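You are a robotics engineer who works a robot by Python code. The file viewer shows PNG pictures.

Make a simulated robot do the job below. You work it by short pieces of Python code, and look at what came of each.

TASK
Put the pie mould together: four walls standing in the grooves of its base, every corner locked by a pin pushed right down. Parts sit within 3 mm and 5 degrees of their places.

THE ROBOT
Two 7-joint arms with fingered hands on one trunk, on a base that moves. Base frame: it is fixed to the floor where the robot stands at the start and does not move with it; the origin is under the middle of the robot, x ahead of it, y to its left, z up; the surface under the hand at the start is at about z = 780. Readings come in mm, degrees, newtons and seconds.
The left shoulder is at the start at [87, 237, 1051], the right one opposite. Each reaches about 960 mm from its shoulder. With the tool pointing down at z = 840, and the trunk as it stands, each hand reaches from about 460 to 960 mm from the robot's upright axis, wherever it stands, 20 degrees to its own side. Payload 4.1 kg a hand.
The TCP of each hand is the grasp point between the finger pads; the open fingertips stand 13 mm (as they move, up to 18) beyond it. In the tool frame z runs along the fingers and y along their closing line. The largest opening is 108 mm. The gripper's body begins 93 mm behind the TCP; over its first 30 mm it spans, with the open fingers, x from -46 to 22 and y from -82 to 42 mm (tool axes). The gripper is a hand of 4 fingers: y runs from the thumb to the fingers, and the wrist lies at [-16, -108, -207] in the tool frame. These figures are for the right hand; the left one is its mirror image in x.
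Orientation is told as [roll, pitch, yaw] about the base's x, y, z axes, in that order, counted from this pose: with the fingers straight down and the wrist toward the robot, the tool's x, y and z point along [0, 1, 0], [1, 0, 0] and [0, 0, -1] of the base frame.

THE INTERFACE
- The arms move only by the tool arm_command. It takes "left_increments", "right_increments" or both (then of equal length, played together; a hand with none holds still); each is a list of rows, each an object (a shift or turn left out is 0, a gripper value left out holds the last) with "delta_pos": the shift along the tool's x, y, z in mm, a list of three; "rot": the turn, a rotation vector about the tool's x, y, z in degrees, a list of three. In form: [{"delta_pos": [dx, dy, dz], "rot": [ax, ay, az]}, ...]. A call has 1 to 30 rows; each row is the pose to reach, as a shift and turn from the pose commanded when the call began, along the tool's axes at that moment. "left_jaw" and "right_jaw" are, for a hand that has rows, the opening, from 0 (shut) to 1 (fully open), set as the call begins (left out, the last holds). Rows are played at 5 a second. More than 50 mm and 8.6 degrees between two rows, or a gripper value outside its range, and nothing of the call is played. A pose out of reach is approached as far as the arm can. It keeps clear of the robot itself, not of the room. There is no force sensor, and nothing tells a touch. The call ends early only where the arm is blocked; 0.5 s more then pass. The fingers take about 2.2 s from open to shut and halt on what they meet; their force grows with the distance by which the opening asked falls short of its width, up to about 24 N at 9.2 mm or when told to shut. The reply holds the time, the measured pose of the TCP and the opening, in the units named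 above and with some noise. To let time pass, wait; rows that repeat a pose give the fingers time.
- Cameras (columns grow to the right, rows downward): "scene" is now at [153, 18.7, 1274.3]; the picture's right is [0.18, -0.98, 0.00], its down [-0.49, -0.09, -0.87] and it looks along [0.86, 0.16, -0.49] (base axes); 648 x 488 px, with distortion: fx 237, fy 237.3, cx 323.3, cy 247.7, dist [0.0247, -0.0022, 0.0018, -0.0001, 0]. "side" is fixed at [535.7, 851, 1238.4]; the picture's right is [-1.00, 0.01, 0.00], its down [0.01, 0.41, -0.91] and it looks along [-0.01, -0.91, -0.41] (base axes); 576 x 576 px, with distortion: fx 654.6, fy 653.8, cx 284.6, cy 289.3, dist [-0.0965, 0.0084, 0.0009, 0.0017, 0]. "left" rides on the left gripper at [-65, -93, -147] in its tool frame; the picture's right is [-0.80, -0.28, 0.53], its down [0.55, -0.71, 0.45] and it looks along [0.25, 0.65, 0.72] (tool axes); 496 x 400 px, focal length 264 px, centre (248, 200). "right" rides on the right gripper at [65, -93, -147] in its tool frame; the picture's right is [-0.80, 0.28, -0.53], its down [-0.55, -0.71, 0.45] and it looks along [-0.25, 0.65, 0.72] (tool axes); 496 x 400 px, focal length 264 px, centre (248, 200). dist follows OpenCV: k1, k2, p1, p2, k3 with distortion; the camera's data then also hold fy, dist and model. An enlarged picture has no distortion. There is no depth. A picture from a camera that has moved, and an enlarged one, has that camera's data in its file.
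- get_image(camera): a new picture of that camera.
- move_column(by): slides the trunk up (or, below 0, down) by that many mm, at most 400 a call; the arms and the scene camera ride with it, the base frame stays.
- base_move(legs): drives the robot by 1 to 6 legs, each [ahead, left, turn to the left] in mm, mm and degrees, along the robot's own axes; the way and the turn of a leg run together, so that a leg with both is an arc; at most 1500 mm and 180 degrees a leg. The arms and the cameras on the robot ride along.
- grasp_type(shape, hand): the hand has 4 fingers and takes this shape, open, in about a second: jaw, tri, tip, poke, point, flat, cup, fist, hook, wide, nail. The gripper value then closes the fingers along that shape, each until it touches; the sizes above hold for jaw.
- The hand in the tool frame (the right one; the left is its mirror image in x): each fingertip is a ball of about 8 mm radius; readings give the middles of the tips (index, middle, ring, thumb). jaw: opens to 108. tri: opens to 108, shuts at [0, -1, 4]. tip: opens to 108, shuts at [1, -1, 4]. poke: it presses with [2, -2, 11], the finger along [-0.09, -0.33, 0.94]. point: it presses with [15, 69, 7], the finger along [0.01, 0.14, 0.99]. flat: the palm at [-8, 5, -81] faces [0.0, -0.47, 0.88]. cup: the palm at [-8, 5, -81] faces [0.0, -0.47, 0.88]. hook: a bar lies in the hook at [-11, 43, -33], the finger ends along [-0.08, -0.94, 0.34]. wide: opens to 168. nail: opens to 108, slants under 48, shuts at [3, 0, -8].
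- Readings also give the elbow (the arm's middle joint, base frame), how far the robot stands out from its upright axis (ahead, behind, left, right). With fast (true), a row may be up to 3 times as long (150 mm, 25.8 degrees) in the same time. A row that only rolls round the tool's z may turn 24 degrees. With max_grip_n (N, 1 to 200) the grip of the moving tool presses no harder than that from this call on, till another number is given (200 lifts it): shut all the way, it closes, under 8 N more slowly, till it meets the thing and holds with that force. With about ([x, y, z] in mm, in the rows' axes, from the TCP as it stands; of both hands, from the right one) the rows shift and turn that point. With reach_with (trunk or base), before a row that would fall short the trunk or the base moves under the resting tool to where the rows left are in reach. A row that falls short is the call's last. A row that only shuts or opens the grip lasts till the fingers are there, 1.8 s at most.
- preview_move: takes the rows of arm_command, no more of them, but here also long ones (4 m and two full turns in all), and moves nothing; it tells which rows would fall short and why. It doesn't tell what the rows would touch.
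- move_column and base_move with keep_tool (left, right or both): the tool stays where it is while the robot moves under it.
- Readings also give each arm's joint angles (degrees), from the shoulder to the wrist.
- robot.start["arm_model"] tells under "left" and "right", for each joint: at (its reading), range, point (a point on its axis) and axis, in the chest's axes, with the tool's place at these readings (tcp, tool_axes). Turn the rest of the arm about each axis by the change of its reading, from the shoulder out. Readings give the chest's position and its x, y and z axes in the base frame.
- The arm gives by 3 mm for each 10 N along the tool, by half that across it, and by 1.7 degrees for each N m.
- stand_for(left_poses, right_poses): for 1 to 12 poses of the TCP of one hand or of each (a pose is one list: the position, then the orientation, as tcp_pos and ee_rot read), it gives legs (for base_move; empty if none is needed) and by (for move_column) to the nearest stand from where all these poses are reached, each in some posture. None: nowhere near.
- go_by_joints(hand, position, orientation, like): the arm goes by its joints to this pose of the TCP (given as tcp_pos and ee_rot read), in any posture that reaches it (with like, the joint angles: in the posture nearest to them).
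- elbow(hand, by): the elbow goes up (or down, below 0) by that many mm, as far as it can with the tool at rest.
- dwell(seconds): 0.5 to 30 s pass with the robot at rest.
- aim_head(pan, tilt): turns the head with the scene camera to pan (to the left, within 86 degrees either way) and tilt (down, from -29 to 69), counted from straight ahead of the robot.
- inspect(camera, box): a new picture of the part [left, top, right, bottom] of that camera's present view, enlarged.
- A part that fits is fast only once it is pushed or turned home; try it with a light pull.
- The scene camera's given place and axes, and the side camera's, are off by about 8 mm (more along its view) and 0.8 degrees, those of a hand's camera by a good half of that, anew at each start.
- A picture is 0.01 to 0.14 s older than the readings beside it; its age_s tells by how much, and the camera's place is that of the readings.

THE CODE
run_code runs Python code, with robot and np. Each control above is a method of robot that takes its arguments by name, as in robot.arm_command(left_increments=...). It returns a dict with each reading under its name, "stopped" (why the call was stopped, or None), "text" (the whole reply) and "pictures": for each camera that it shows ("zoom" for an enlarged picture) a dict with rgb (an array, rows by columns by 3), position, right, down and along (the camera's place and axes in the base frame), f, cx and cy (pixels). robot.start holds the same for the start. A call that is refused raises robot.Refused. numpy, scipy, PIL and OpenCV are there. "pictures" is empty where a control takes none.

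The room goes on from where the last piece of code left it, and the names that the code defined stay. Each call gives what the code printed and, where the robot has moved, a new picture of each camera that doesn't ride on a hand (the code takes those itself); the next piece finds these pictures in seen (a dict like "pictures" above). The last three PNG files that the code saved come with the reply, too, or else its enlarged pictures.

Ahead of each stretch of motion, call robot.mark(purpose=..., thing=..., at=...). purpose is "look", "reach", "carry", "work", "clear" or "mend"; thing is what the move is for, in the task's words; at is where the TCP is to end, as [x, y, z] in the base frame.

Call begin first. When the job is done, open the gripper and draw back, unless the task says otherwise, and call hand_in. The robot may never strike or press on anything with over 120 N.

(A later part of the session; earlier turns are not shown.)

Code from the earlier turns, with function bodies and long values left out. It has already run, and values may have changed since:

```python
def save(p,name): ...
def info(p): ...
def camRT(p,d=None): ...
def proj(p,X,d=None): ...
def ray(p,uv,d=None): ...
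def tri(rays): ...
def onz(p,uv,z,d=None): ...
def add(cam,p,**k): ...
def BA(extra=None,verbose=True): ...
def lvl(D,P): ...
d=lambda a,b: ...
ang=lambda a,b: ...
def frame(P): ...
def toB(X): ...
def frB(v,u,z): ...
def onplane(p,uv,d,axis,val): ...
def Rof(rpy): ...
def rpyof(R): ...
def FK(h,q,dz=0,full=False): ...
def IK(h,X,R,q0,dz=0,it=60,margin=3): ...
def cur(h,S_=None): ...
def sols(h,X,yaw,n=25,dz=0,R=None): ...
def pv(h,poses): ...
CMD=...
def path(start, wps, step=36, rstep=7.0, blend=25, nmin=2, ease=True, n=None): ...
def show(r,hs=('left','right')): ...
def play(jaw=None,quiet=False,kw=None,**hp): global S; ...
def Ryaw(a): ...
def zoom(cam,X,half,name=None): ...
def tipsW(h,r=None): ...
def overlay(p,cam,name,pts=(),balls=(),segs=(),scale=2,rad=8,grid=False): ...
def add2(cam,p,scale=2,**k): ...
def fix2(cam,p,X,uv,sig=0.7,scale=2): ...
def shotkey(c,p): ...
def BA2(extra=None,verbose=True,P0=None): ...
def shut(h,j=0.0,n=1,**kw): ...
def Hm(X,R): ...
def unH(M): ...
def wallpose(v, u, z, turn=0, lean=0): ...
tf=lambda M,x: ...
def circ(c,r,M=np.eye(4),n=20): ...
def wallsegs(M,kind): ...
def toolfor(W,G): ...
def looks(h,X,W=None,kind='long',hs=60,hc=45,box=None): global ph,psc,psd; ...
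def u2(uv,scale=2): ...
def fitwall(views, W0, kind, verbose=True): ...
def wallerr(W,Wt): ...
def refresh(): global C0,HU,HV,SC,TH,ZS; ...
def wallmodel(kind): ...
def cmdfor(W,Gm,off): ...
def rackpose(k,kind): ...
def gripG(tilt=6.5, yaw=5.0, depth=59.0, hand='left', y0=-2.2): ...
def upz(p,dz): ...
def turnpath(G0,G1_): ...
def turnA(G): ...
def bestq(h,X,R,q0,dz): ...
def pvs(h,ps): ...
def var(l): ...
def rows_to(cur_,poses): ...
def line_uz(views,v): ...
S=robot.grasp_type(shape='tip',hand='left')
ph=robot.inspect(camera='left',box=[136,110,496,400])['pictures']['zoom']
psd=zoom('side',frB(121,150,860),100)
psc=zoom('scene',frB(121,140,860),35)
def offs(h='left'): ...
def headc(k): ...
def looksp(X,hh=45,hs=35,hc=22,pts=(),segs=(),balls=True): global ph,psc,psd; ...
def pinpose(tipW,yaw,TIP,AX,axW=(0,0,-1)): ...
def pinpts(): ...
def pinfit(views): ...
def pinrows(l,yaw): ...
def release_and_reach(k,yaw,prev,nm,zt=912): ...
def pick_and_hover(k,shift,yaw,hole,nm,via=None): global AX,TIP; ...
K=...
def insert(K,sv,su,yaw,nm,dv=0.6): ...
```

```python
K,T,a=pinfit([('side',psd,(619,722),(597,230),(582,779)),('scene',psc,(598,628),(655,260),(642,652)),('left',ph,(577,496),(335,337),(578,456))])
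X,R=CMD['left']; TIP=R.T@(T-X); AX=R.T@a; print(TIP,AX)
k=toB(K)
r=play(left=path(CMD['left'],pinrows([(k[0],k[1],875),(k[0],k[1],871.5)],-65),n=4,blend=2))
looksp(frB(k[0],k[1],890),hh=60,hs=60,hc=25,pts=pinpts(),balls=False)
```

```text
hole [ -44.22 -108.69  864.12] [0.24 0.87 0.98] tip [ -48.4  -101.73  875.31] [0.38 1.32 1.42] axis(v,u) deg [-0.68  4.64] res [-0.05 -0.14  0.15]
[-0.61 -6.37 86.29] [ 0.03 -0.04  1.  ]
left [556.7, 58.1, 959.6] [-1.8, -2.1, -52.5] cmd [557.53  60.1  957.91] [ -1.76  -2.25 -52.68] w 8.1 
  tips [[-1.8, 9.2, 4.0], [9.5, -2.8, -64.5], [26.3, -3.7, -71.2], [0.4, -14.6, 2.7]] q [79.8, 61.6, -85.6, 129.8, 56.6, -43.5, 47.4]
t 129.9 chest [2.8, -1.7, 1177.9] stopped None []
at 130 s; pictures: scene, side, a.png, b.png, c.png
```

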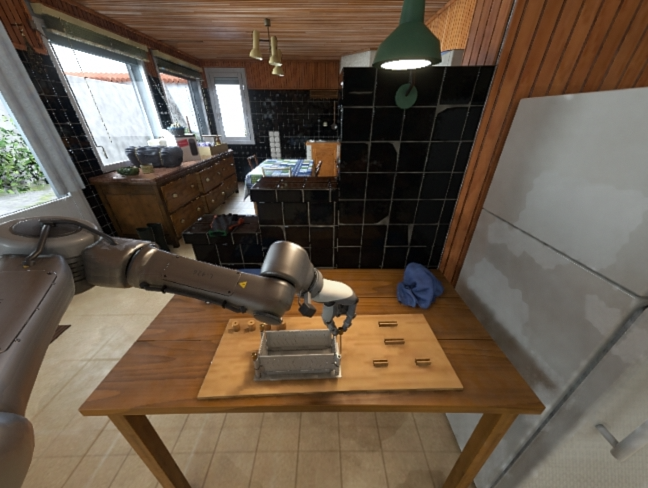

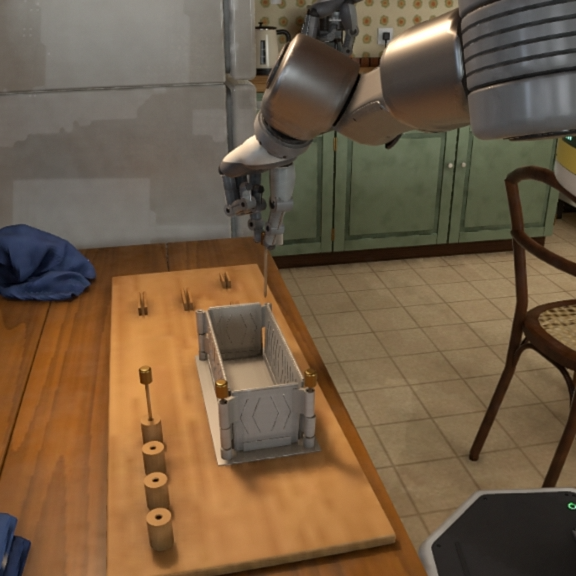

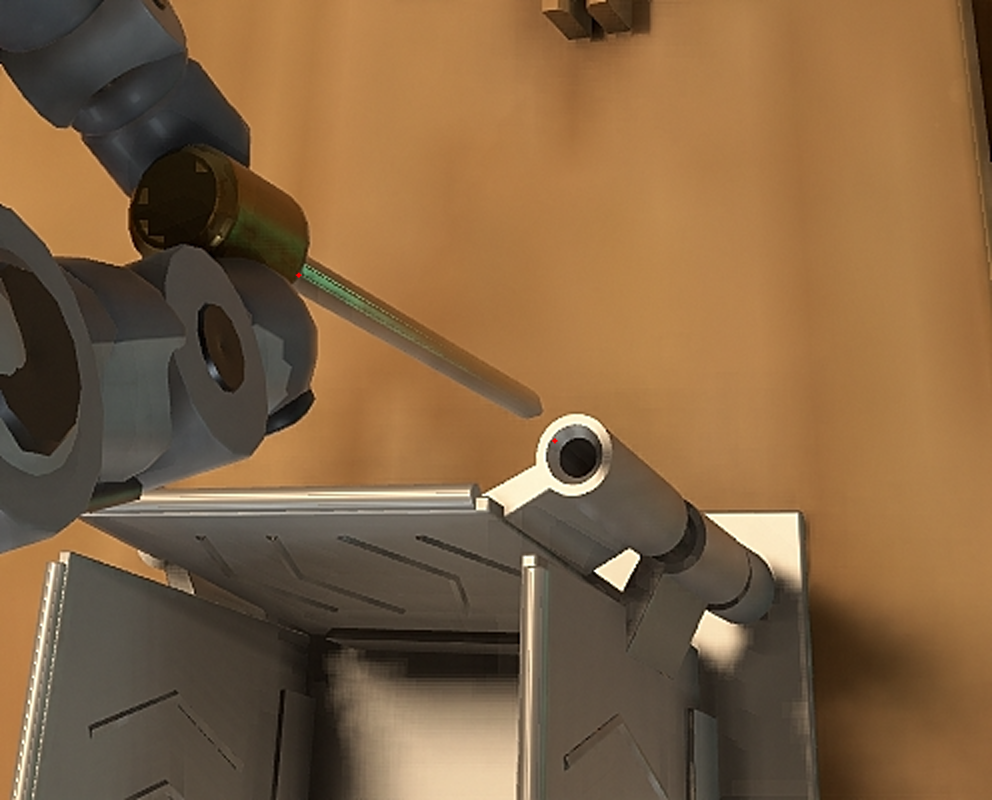

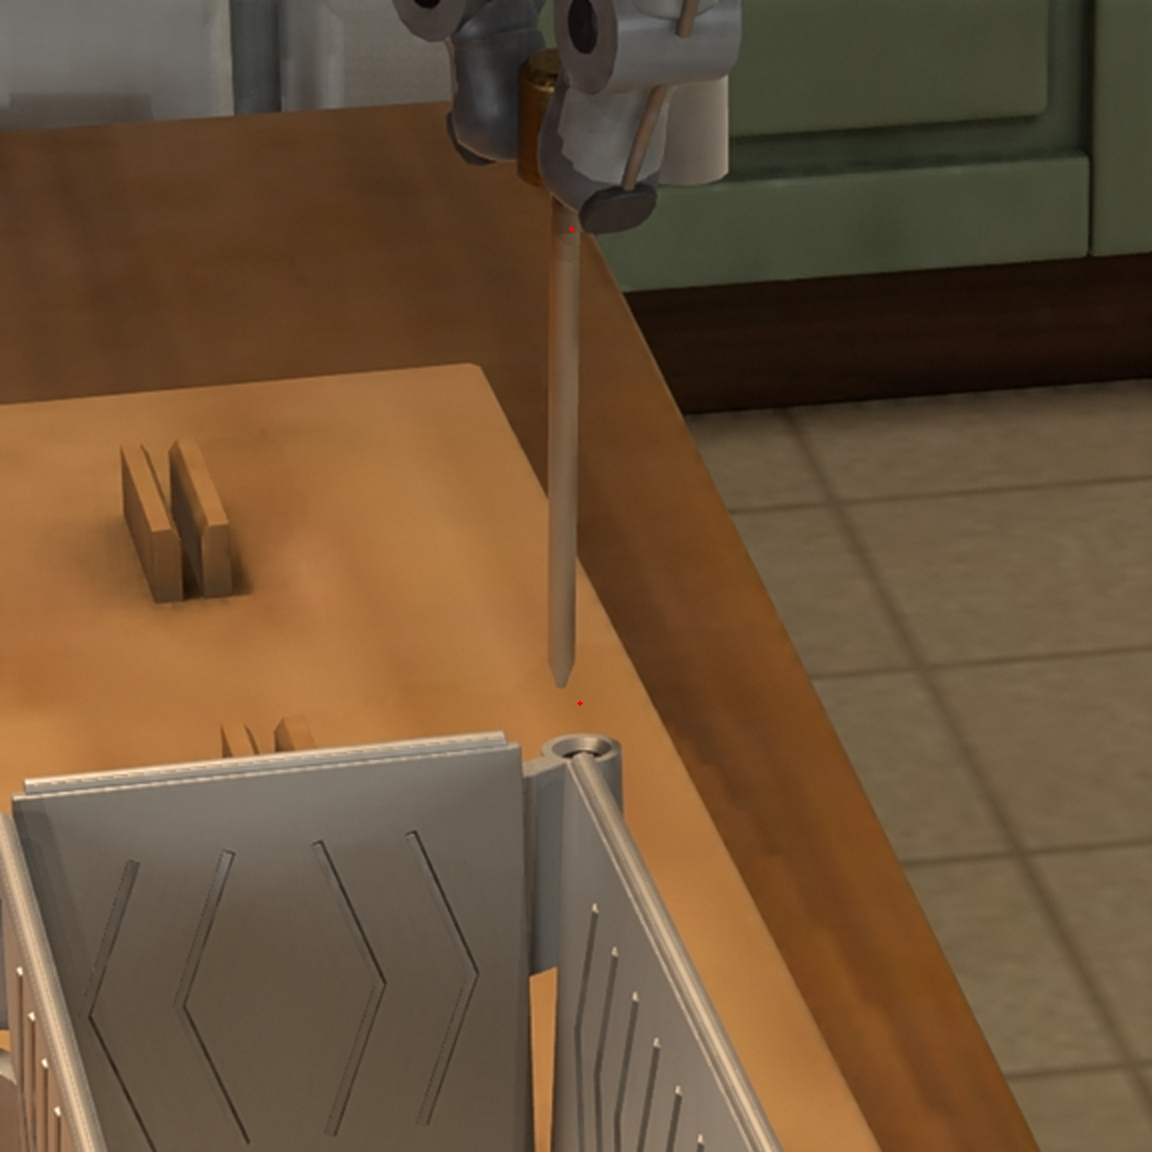

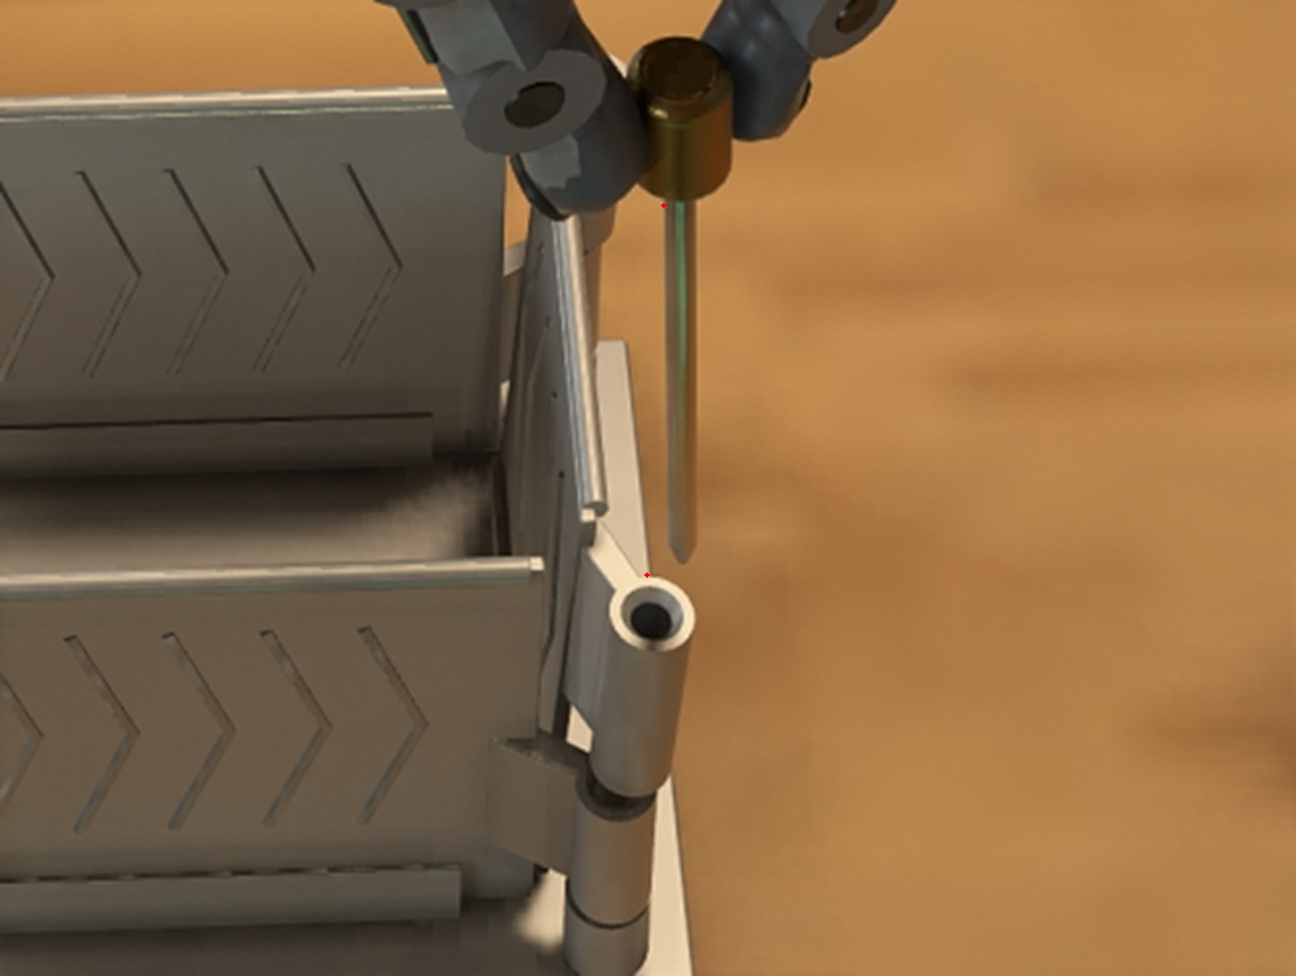

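```python
K,T,a=pinfit([('side',psd,(561,687),(566,250),(581,750)),('scene',psc,(683,563),(682,215),(652,614)),('left',ph,(541,413),(315,281),(575,454))])
X,R=CMD['left']; TIP=R.T@(T-X); AX=R.T@a; print(TIP,AX)
k=toB(K); a_t=(a*0.5+np.array([0,0,-0.5]))
r=play(left=[pinpose((T+frB(k[0],k[1],870))/2,-65,TIP,AX,a_t)]+pinrows([(k[0],k[1],869),(k[0],k[1],866),(k[0],k[1],862),(k[0],k[1],857)],-65))
looksp(frB(k[0],k[1],880),hh=60,hs=60,hc=25,pts=pinpts(),balls=False)
```

```text
hole [ -44.32 -109.19  863.93] [0.13 0.47 0.52] tip [ -42.54 -113.05  871.86] [0.26 0.65 0.74] axis(v,u) deg [ 1.05 -2.26] res [ 0.06  0.13 -0.13]
[-0.93 -1.7  86.12] [0.03 0.   1.  ]
left [557.2, 59.9, 944.1] [-1.4, 0.3, -52.8] cmd [557.24  60.49 943.04] [ -1.75   0.25 -52.71] w 8.7 
  tips [[-1.8, 9.2, 4.0], [9.5, -2.8, -64.5], [26.3, -3.7, -71.2], [0.4, -14.6, 2.7]] q [79.8, 60.1, -86.8, 128.7, 57.4, -44.8, 46.6]
t 131.4 chest [2.8, -1.6, 1177.9] stopped None []
at 131 s; pictures: scene, side, a.png, b.png, c.png
```

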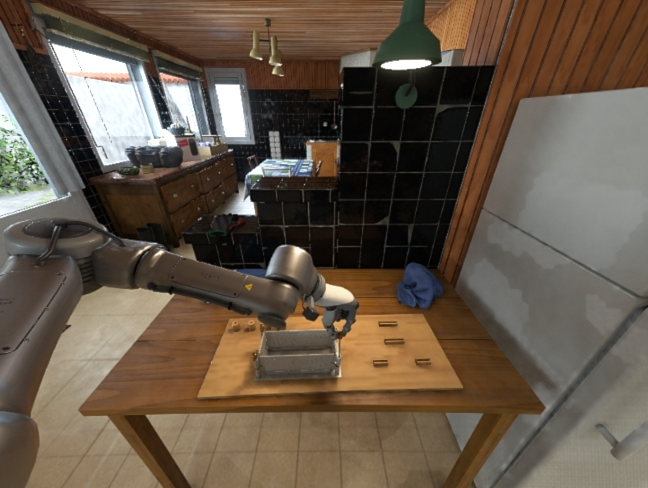

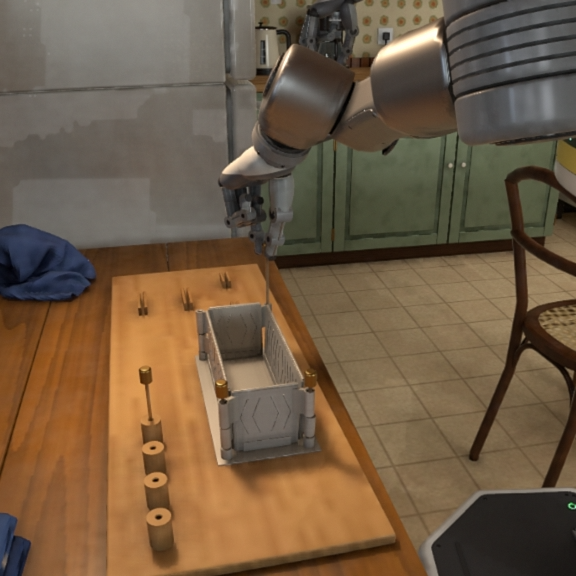

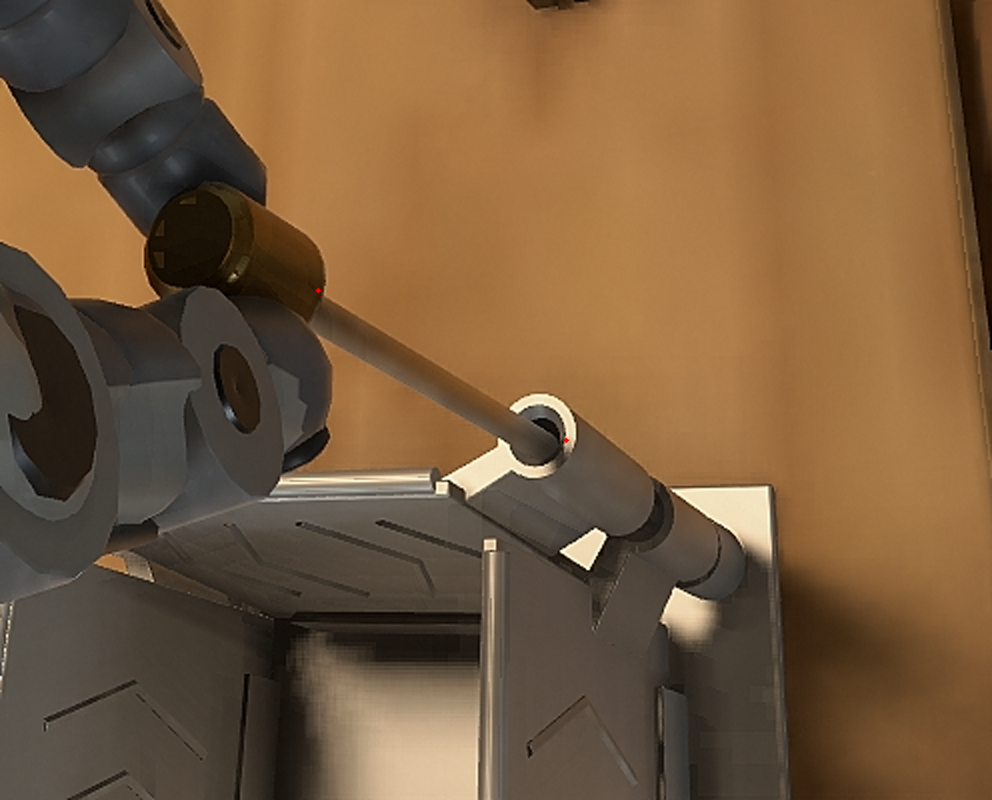

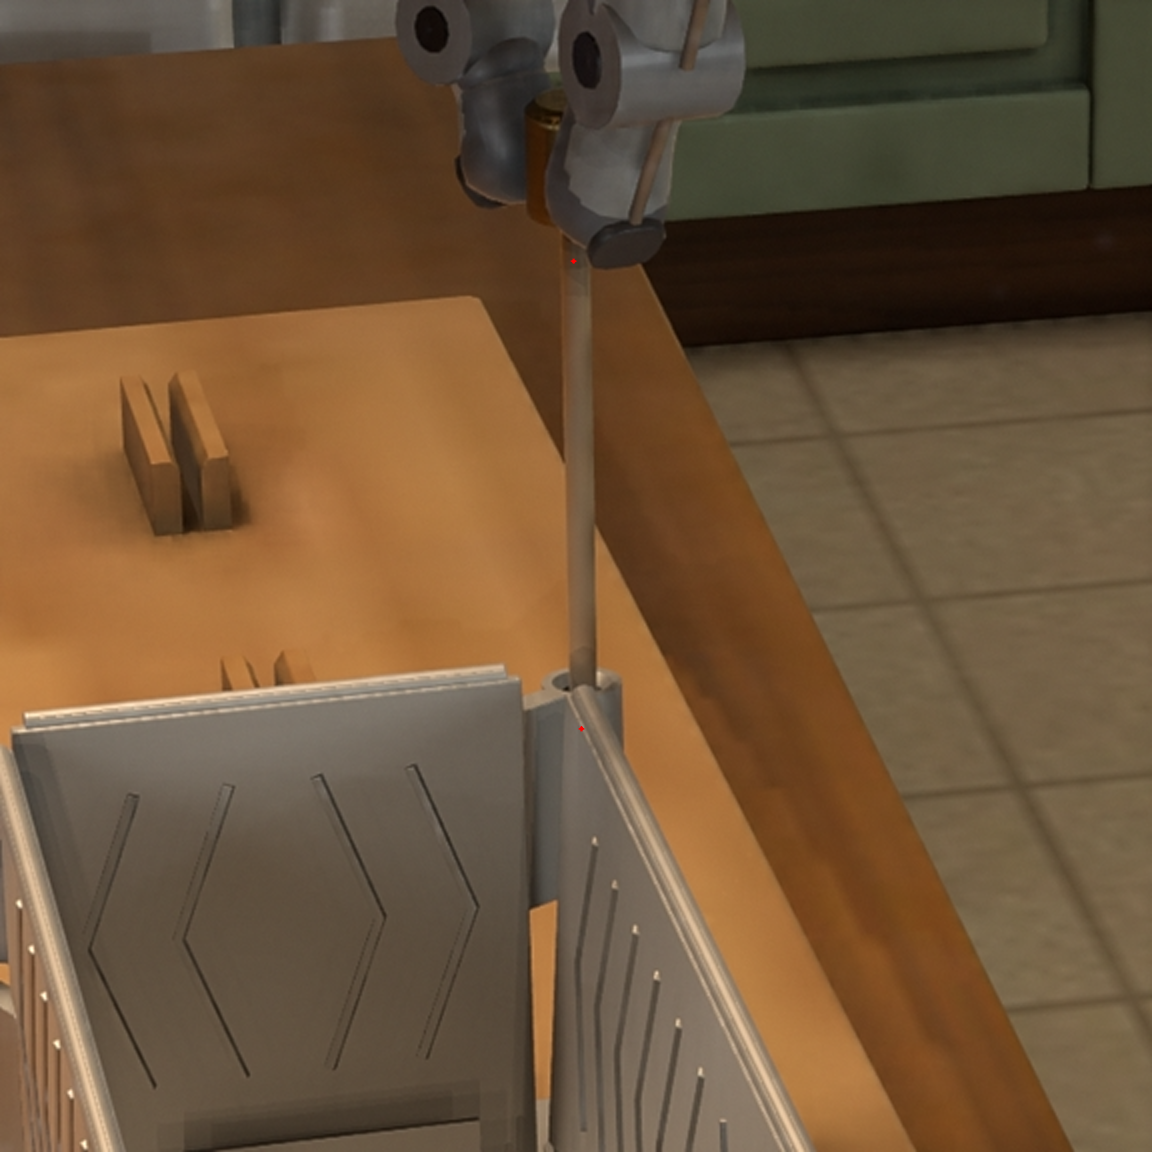

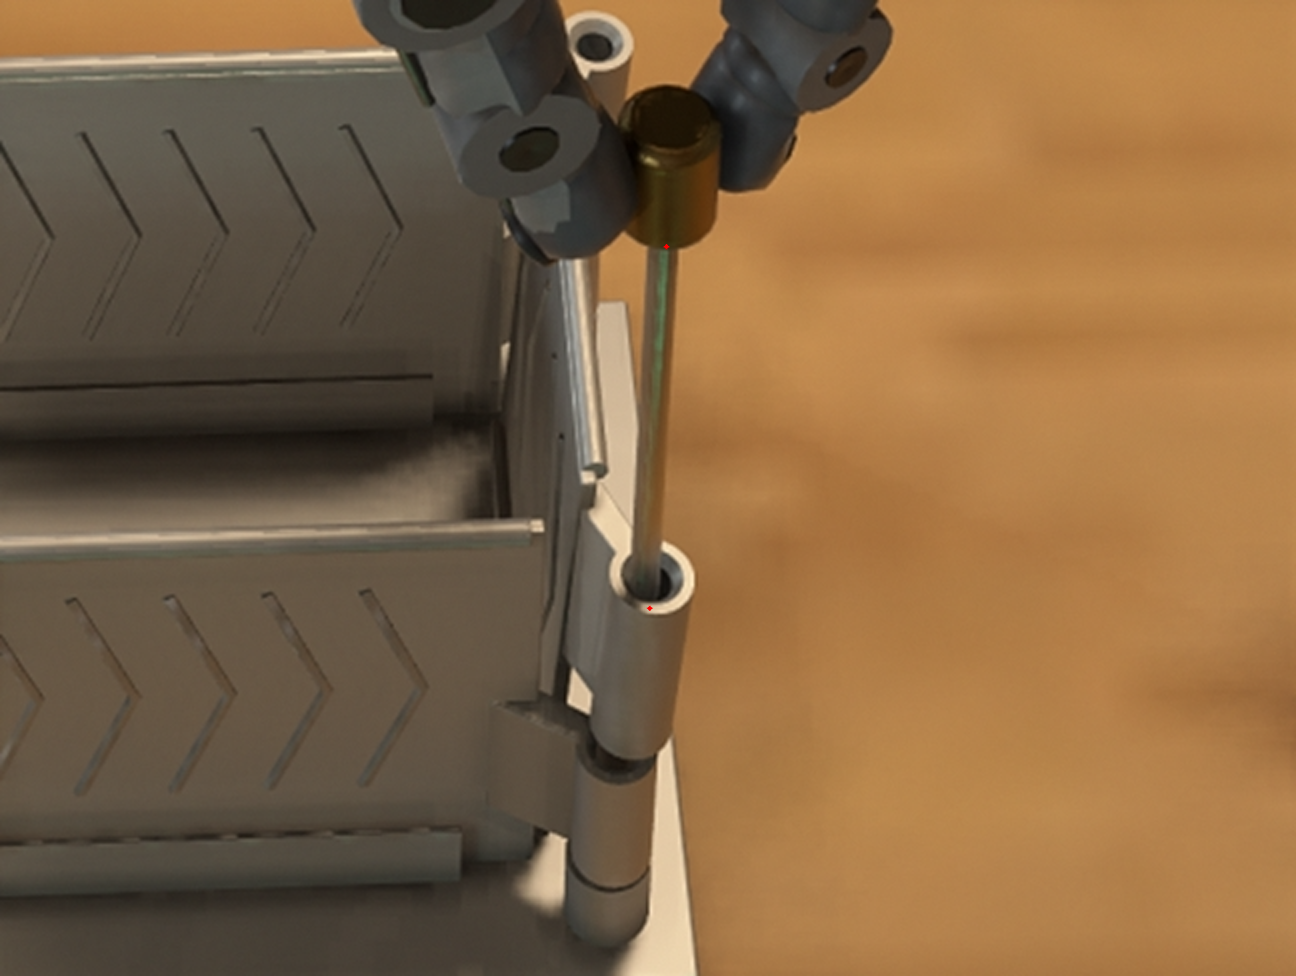

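```python
def finish(K,sv,su,yaw,nm,dv=0.6,start=True):
    k=toB(K); v0,u0=sv*HV,su*HU; du=k[1]-u0; vs=k[0]+sv*dv
    l=[(k[0],u0+0.8*du,851),((k[0]+vs)/2,u0+0.35*du,843),(vs,u0,837),(vs,u0,832),(vs,u0,827),((vs+v0)/2,u0,821)]
    play(left=pinrows(l,yaw)); print('lag',offs())
    if offs()[2]<3.2:
        robot.mark(purpose='work',thing=nm,at=list(pinrows([(v0,u0,794)],yaw)[0][0]))
        play(left=pinrows([(v0,u0,z) for z in (815,809,804,799,795,792,790.5)],yaw)); print('lag',offs())
    looksp(frB(v0,u0,855),hh=60,hs=55,hc=25,pts=[frB(v0,u0,887.1)],balls=False)
finish(K,-1,-1,-65,'third pin',dv=0.8)
```

```text
left [555.8, 63.2, 908.0] [-1.5, 0.4, -52.7] cmd [555.6   64.32 907.04] [ -1.75   0.25 -52.71] w 9.0 
  tips [[-1.8, 9.2, 4.0], [9.5, -2.8, -64.5], [26.3, -3.7, -71.2], [0.4, -14.6, 2.7]] q [75.9, 58.9, -89.0, 127.2, 51.2, -43.0, 48.0]
t 133.2 chest [3.2, -1.6, 1180.4] stopped None []
lag [ 0.2  -1.12  0.96]
left [553.4, 63.5, 880.4] [-1.4, 0.2, -52.8] cmd [555.6   64.32 876.54] [ -1.75   0.25 -52.71] w 9.3 
  tips [[-1.8, 9.2, 4.0], [9.5, -2.8, -64.5], [26.3, -3.7, -71.2], [0.4, -14.6, 2.7]] q [72.3, 57.2, -89.3, 125.4, 47.1, -42.3, 48.2]
t 135.2 chest [2.7, -0.5, 1180.5] stopped None []
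lag [-2.2  -0.82  3.86]
at 135 s; pictures: scene, side, a.png, b.png, c.png
```

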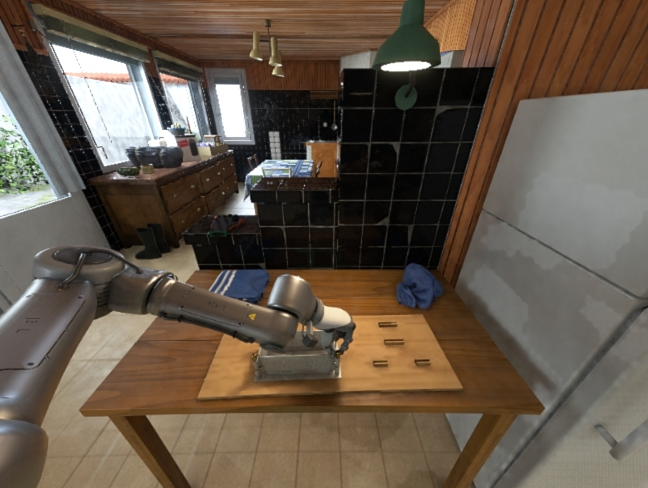

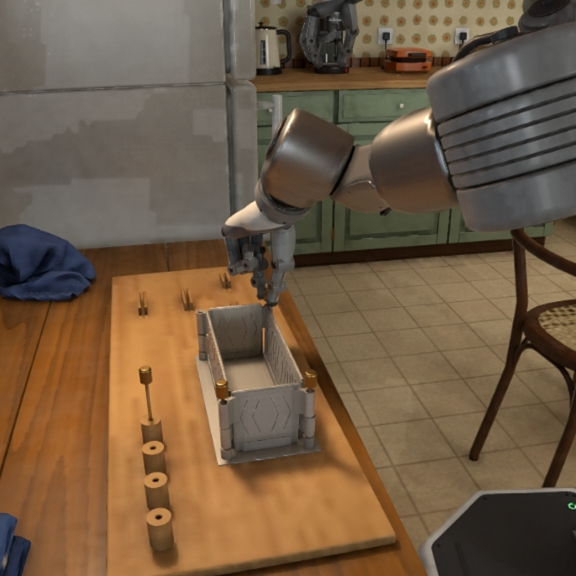

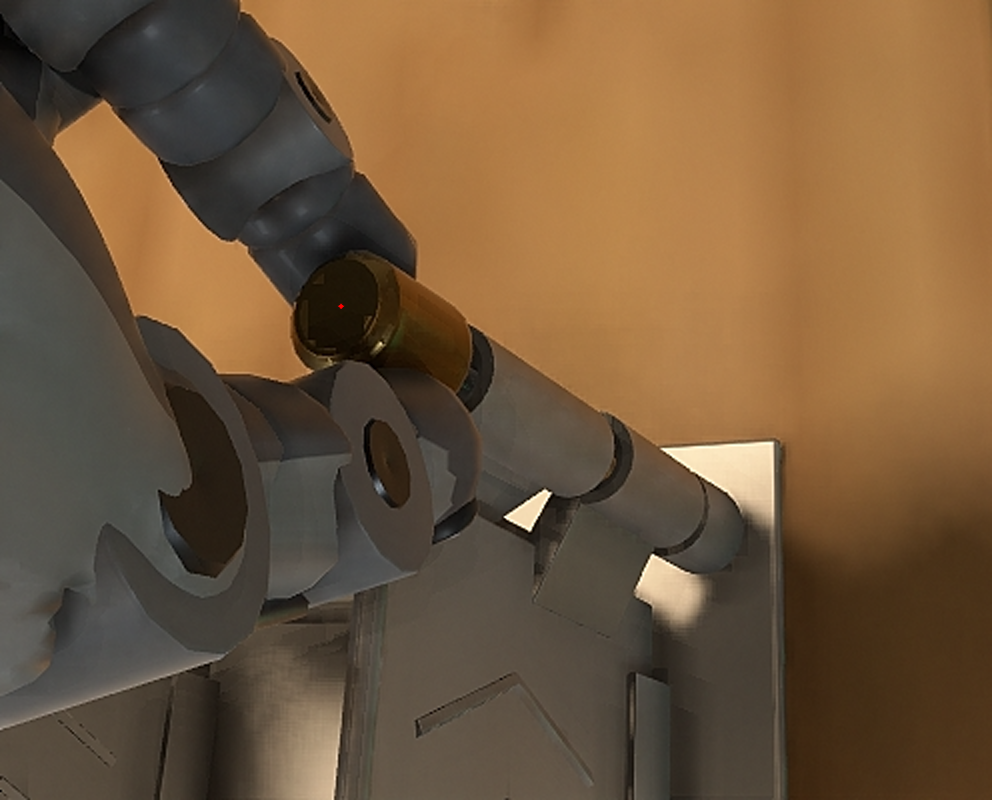

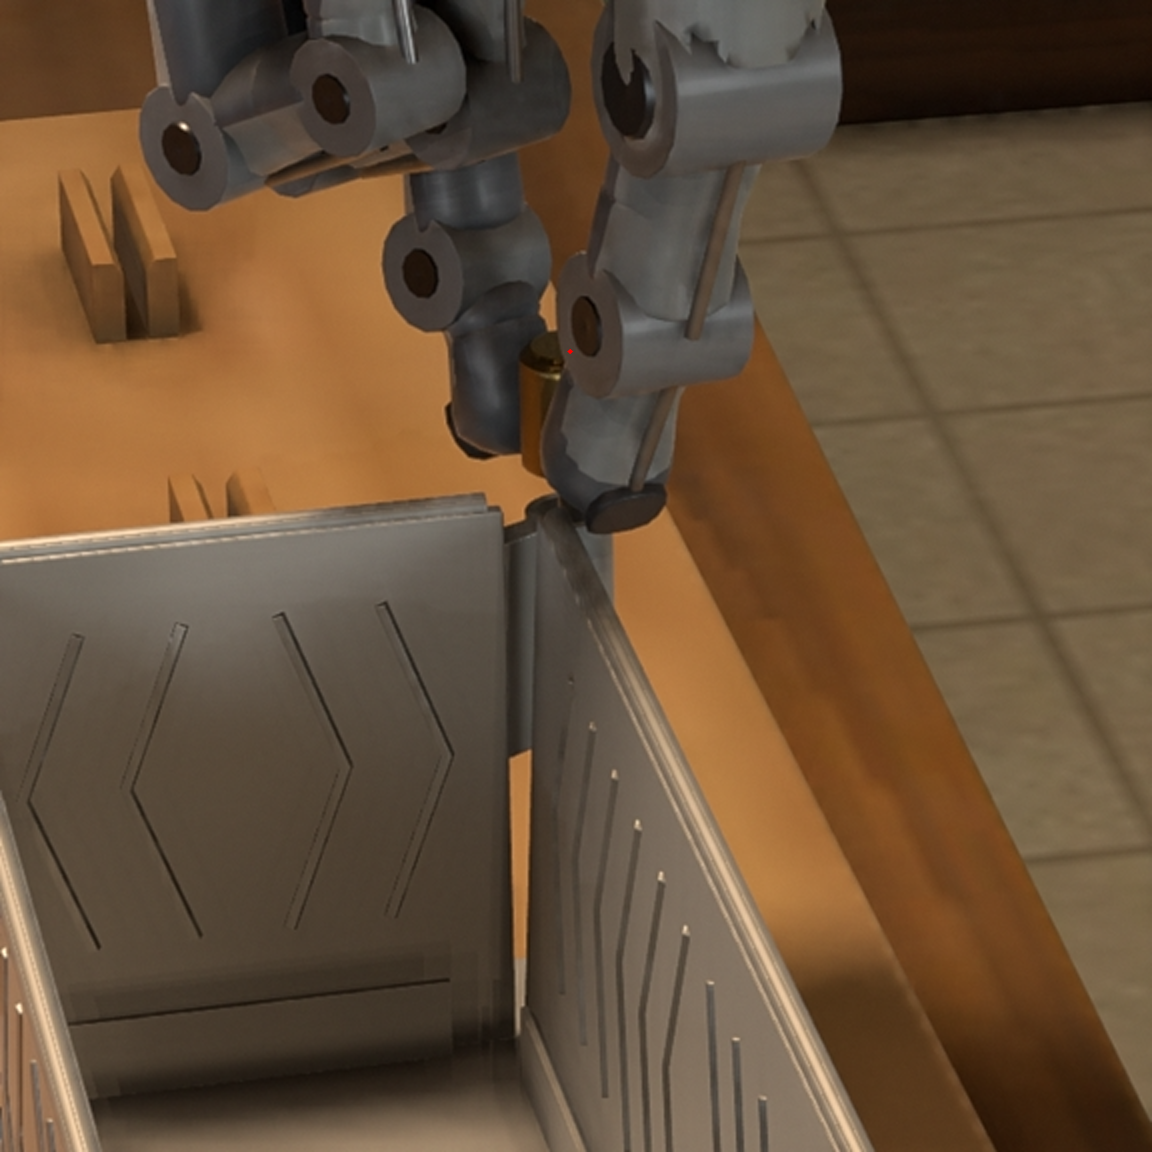

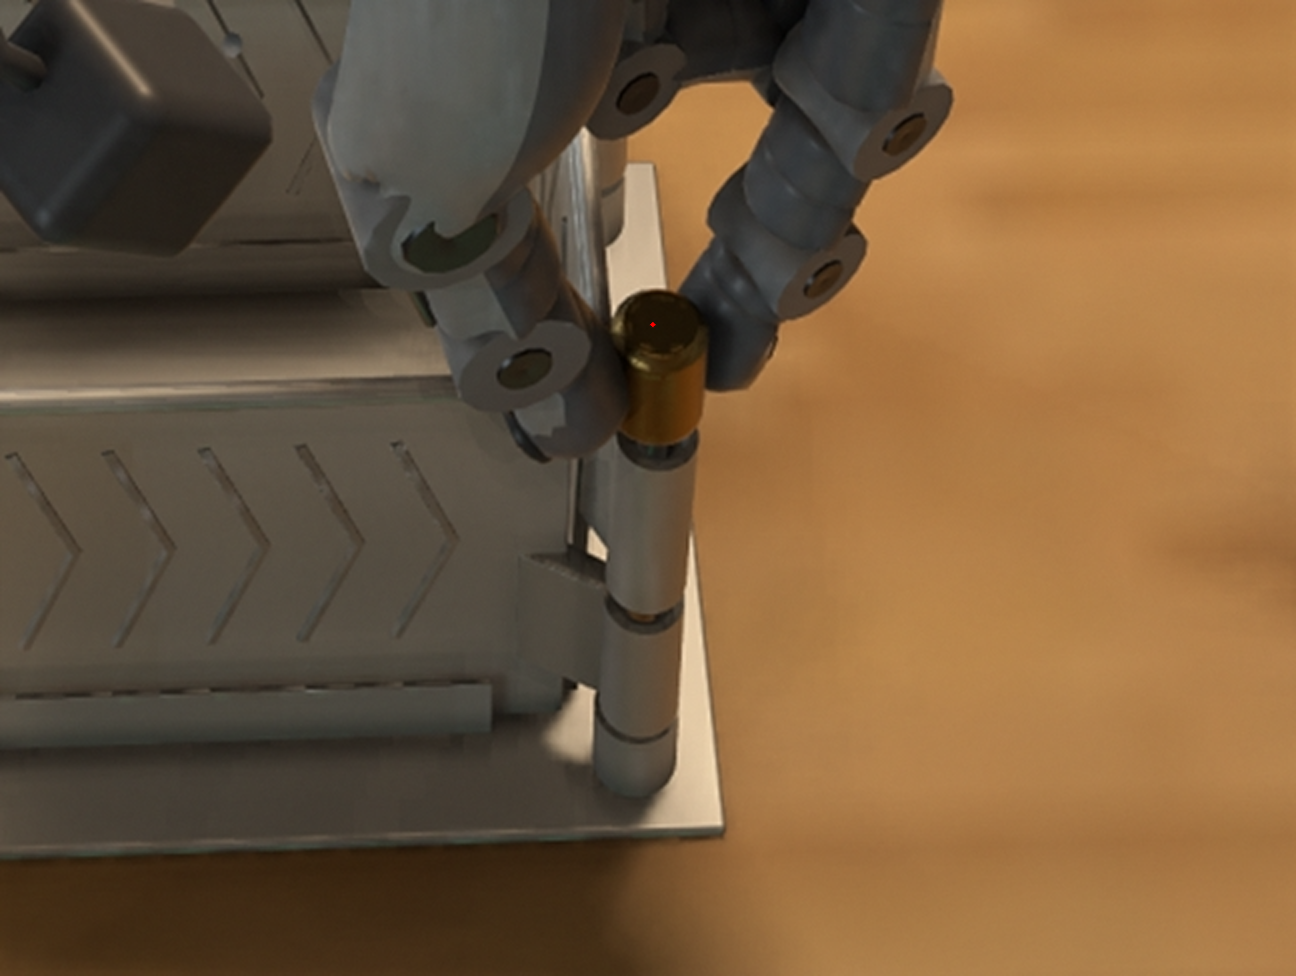

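```python
OFF=np.array([-0.6,-0.9,1.6])
release_and_reach(4,-115,'third pin','fourth pin',zt=915)
```

```text
left [553.9, 64.6, 880.0] [-1.3, 0.3, -52.6] cmd [555.6   64.32 879.04] [ -1.75   0.25 -52.71] w 27.4 
  tips [[0.7, 20.2, 3.4], [9.0, -2.7, -61.0], [27.6, -6.7, -67.3], [0.8, -23.2, 2.5]] q [72.3, 57.3, -89.3, 125.5, 47.2, -42.4, 48.2]
t 136.3 chest [3.2, -0.4, 1180.4] stopped None []
14 every row is in reach
left [678.4, 256.2, 880.3] [0.1, 0.1, -102.9] cmd [678.77 256.82 879.1 ] [   0.      0.   -102.71] w 30.1 
  tips [[0.3, 21.4, 4.3], [9.4, -4.3, -50.9], [26.9, -7.9, -60.3], [0.8, -23.2, 2.5]] q [74.2, 55.5, -75.8, 73.8, 127.9, -70.7, -79.4]
t 139.6 chest [3.9, -0.4, 1175.3] stopped None []
head in tool [-0.87 -1.87  2.9 ]
at 140 s; pictures: scene, side, a.png, b.png, c.png
```

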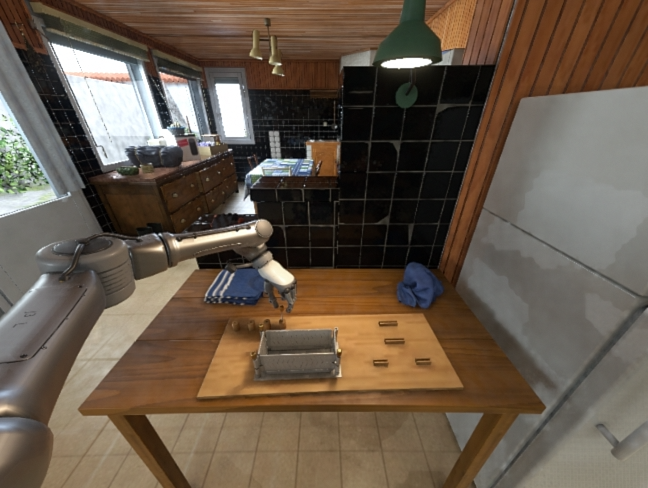

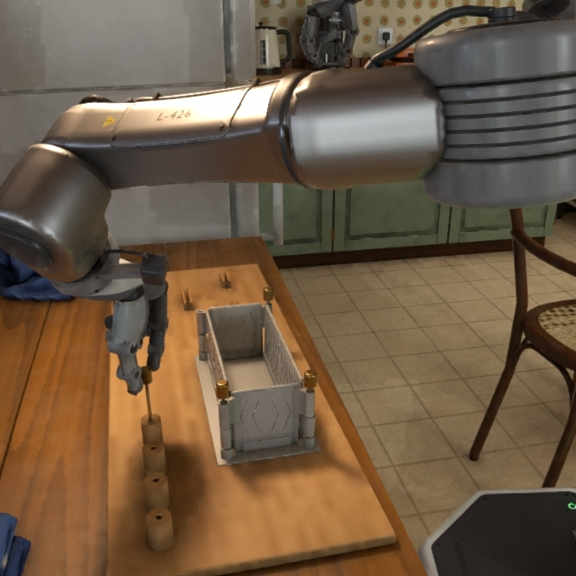

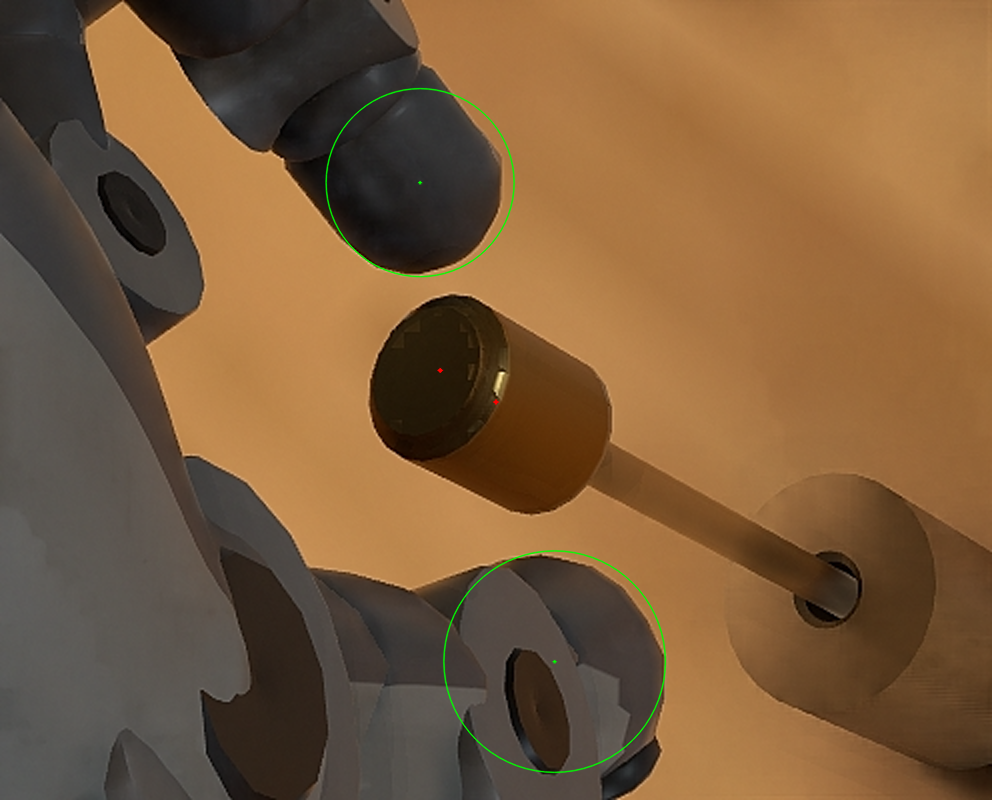

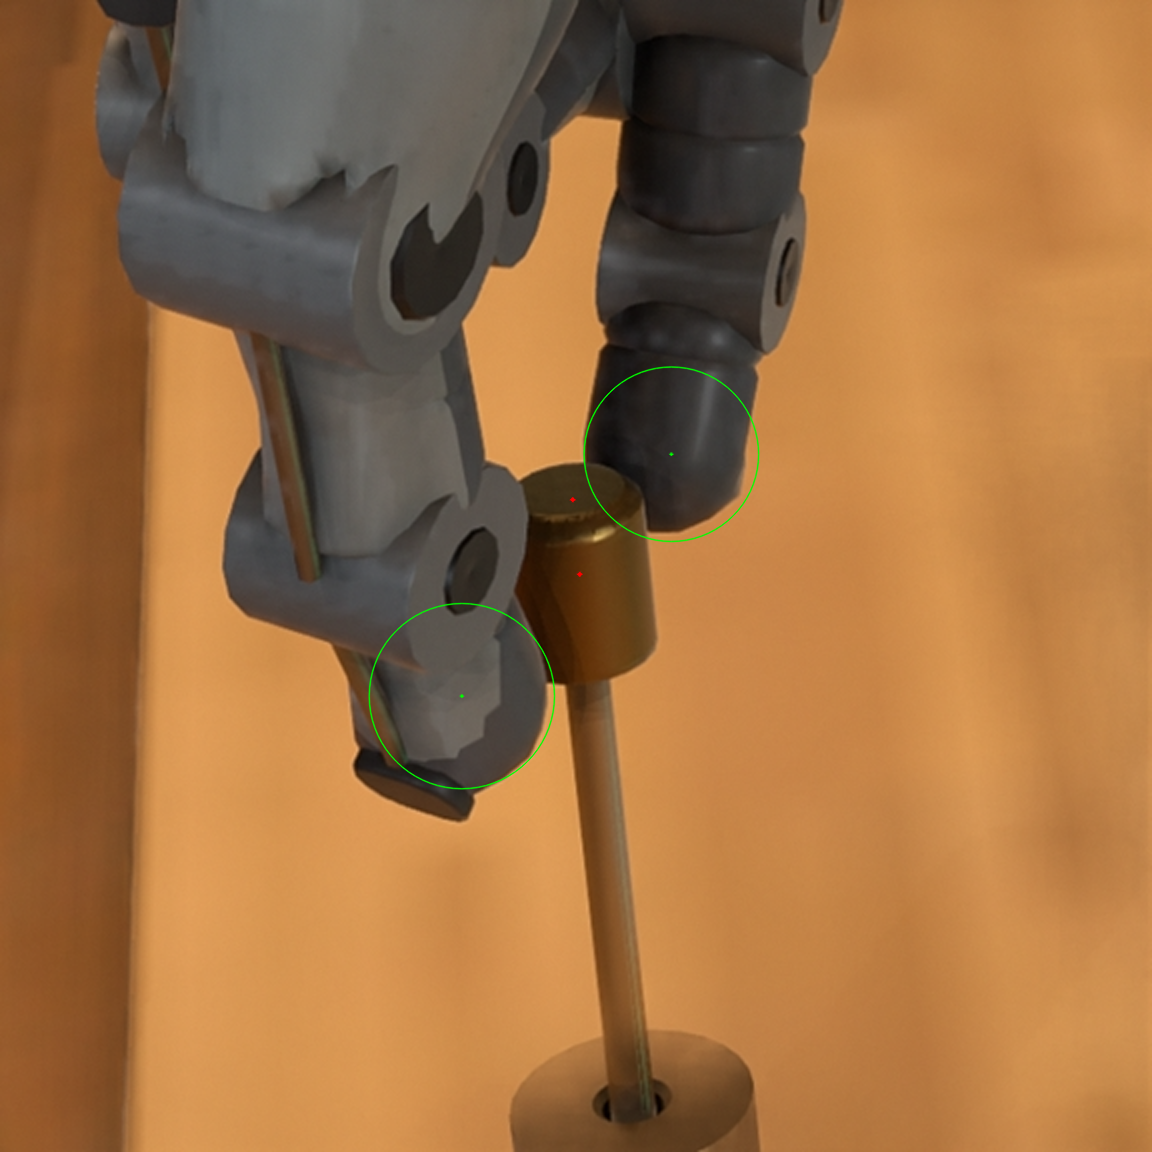

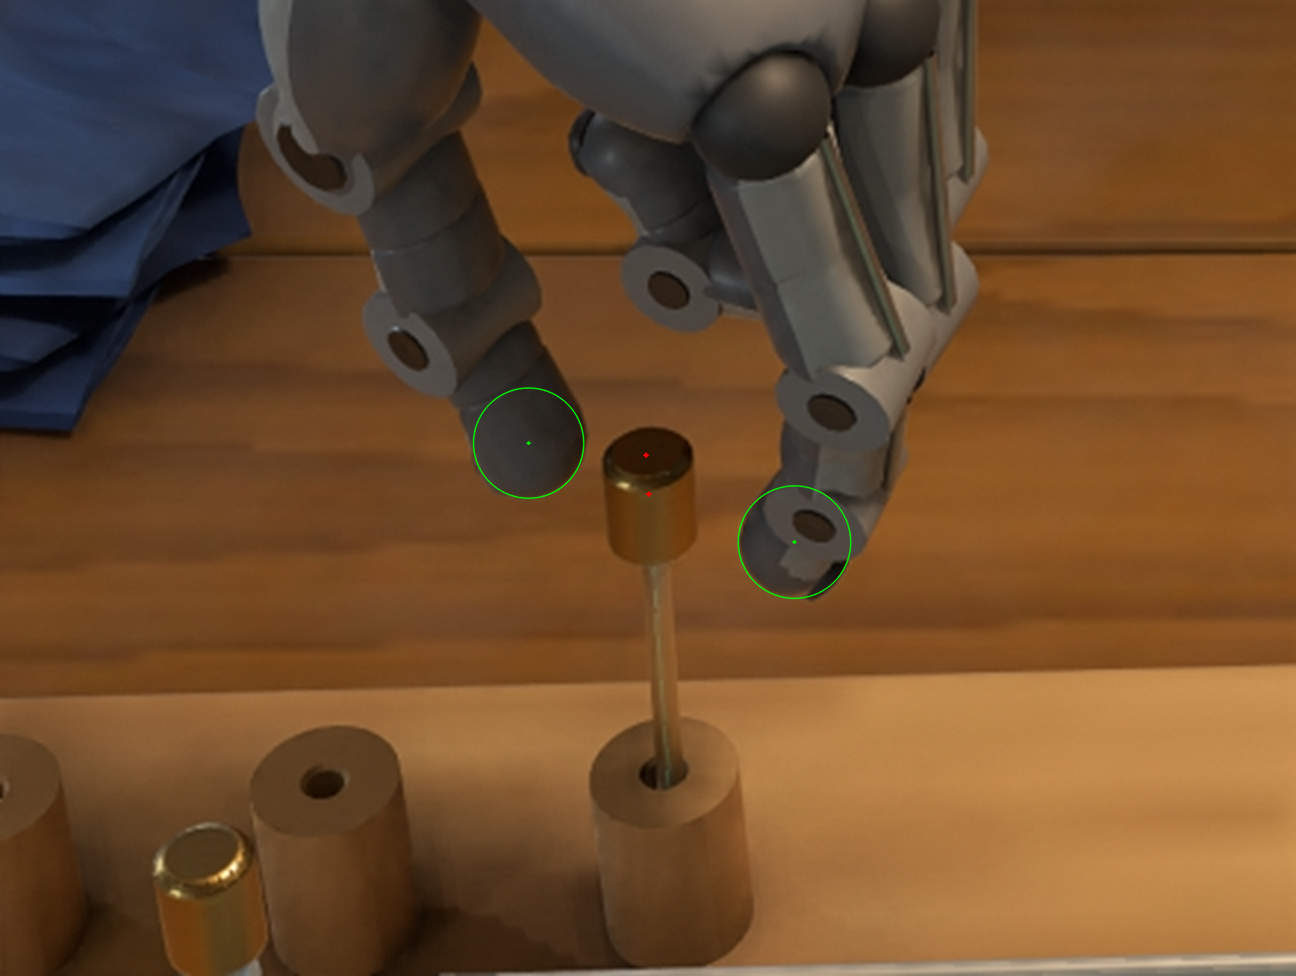

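```python
print(CMD['left'][0], toB(CMD['left'][0]))
print({k:S[k] for k in S if k not in ('pictures','text')})
```

```text
[678.77 256.82 879.1 ] [120.33  56.39 879.1 ]
{'stopped': None, 'time_s': 139.6, 'left_tcp_pos': [678.4, 256.2, 880.3], 'left_ee_rot': [0.1, 0.1, -102.9], 'left_width': 30.1, 'left_shape': 'tip', 'left_fingertips': [[0.3, 21.4, 4.3], [9.4, -4.3, -50.9], [26.9, -7.9, -60.3], [0.8, -23.2, 2.5]], 'left_joint angles': [74.2, 55.5, -75.8, 73.8, 127.9, -70.7, -79.4], 'left_elbow': [400.3, 461.5, 1178.7], 'right_tcp_pos': [439.0, -451.0, 1129.2], 'right_ee_rot': [0.3, -0.1, -0.2], 'right_width': 26.2, 'right_shape': 'tri', 'right_fingertips': [[9.0, 21.5, 3.7], [-9.5, 21.2, 4.3], [-26.9, -6.7, -59.8], [-1.0, -22.3, 2.9]], 'right_joint angles': [60.9, 126.1, -57.3, 119.1, -72.4, 49.9, -163.8], 'right_elbow': [9.9, -571.6, 1356.7], "left joints allow a turn about the tool's z of": [110.0, -50.0], 'trunk travel left (down, up)': [-687.0, 253.0], 'robot x, y, heading': [2.7, 2.8, -0.2], 'stands out': [770.0, 289.0, 535.0, 648.0], 'chest position': [3.9, -0.4, 1175.3], 'chest axes': [[1.0, 0.0, -0.0033], [0.0, 1.0, 0.0007], [0.0033, -0.0007, 1.0]], 'head pan, tilt': [10.3, 29.3]}
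at 140 s; pictures: none, as the robot has not moved
```

```python
pick_and_hover(4,[0,0,0],-115,(45.3,-105.8),'fourth pin',via=[(80,-40,888)])
print(S['left_width'],offs())
```

```text
left [678.6, 257.0, 881.1] [0.1, 0.0, -102.7] cmd [678.77 256.82 879.1 ] [   0.      0.   -102.71] w 7.0 
  tips [[-0.8, 9.5, 4.1], [9.3, -2.3, -63.5], [26.6, -4.0, -71.1], [0.4, -14.4, 2.7]] q [74.2, 55.7, -75.8, 74.0, 127.9, -70.7, -79.3]
t 142.5 chest [3.9, -0.3, 1175.3] stopped None []
15 every row is in reach
left [640.4, 81.5, 962.8] [0.5, -1.8, -102.7] cmd [640.79  81.08 961.42] [   0.34   -1.87 -102.72] w 7.0 
  tips [[-0.8, 9.5, 4.1], [9.3, -2.3, -63.5], [26.6, -4.0, -71.1], [0.4, -14.4, 2.7]] q [83.6, 50.6, -76.6, 91.6, 124.8, -59.5, -55.2]
t 146.0 chest [4.8, -0.7, 1181.2] stopped None []
7.0 [-0.39  0.42  1.38]
at 146 s; pictures: scene, side, a.png, b.png, c.png
```

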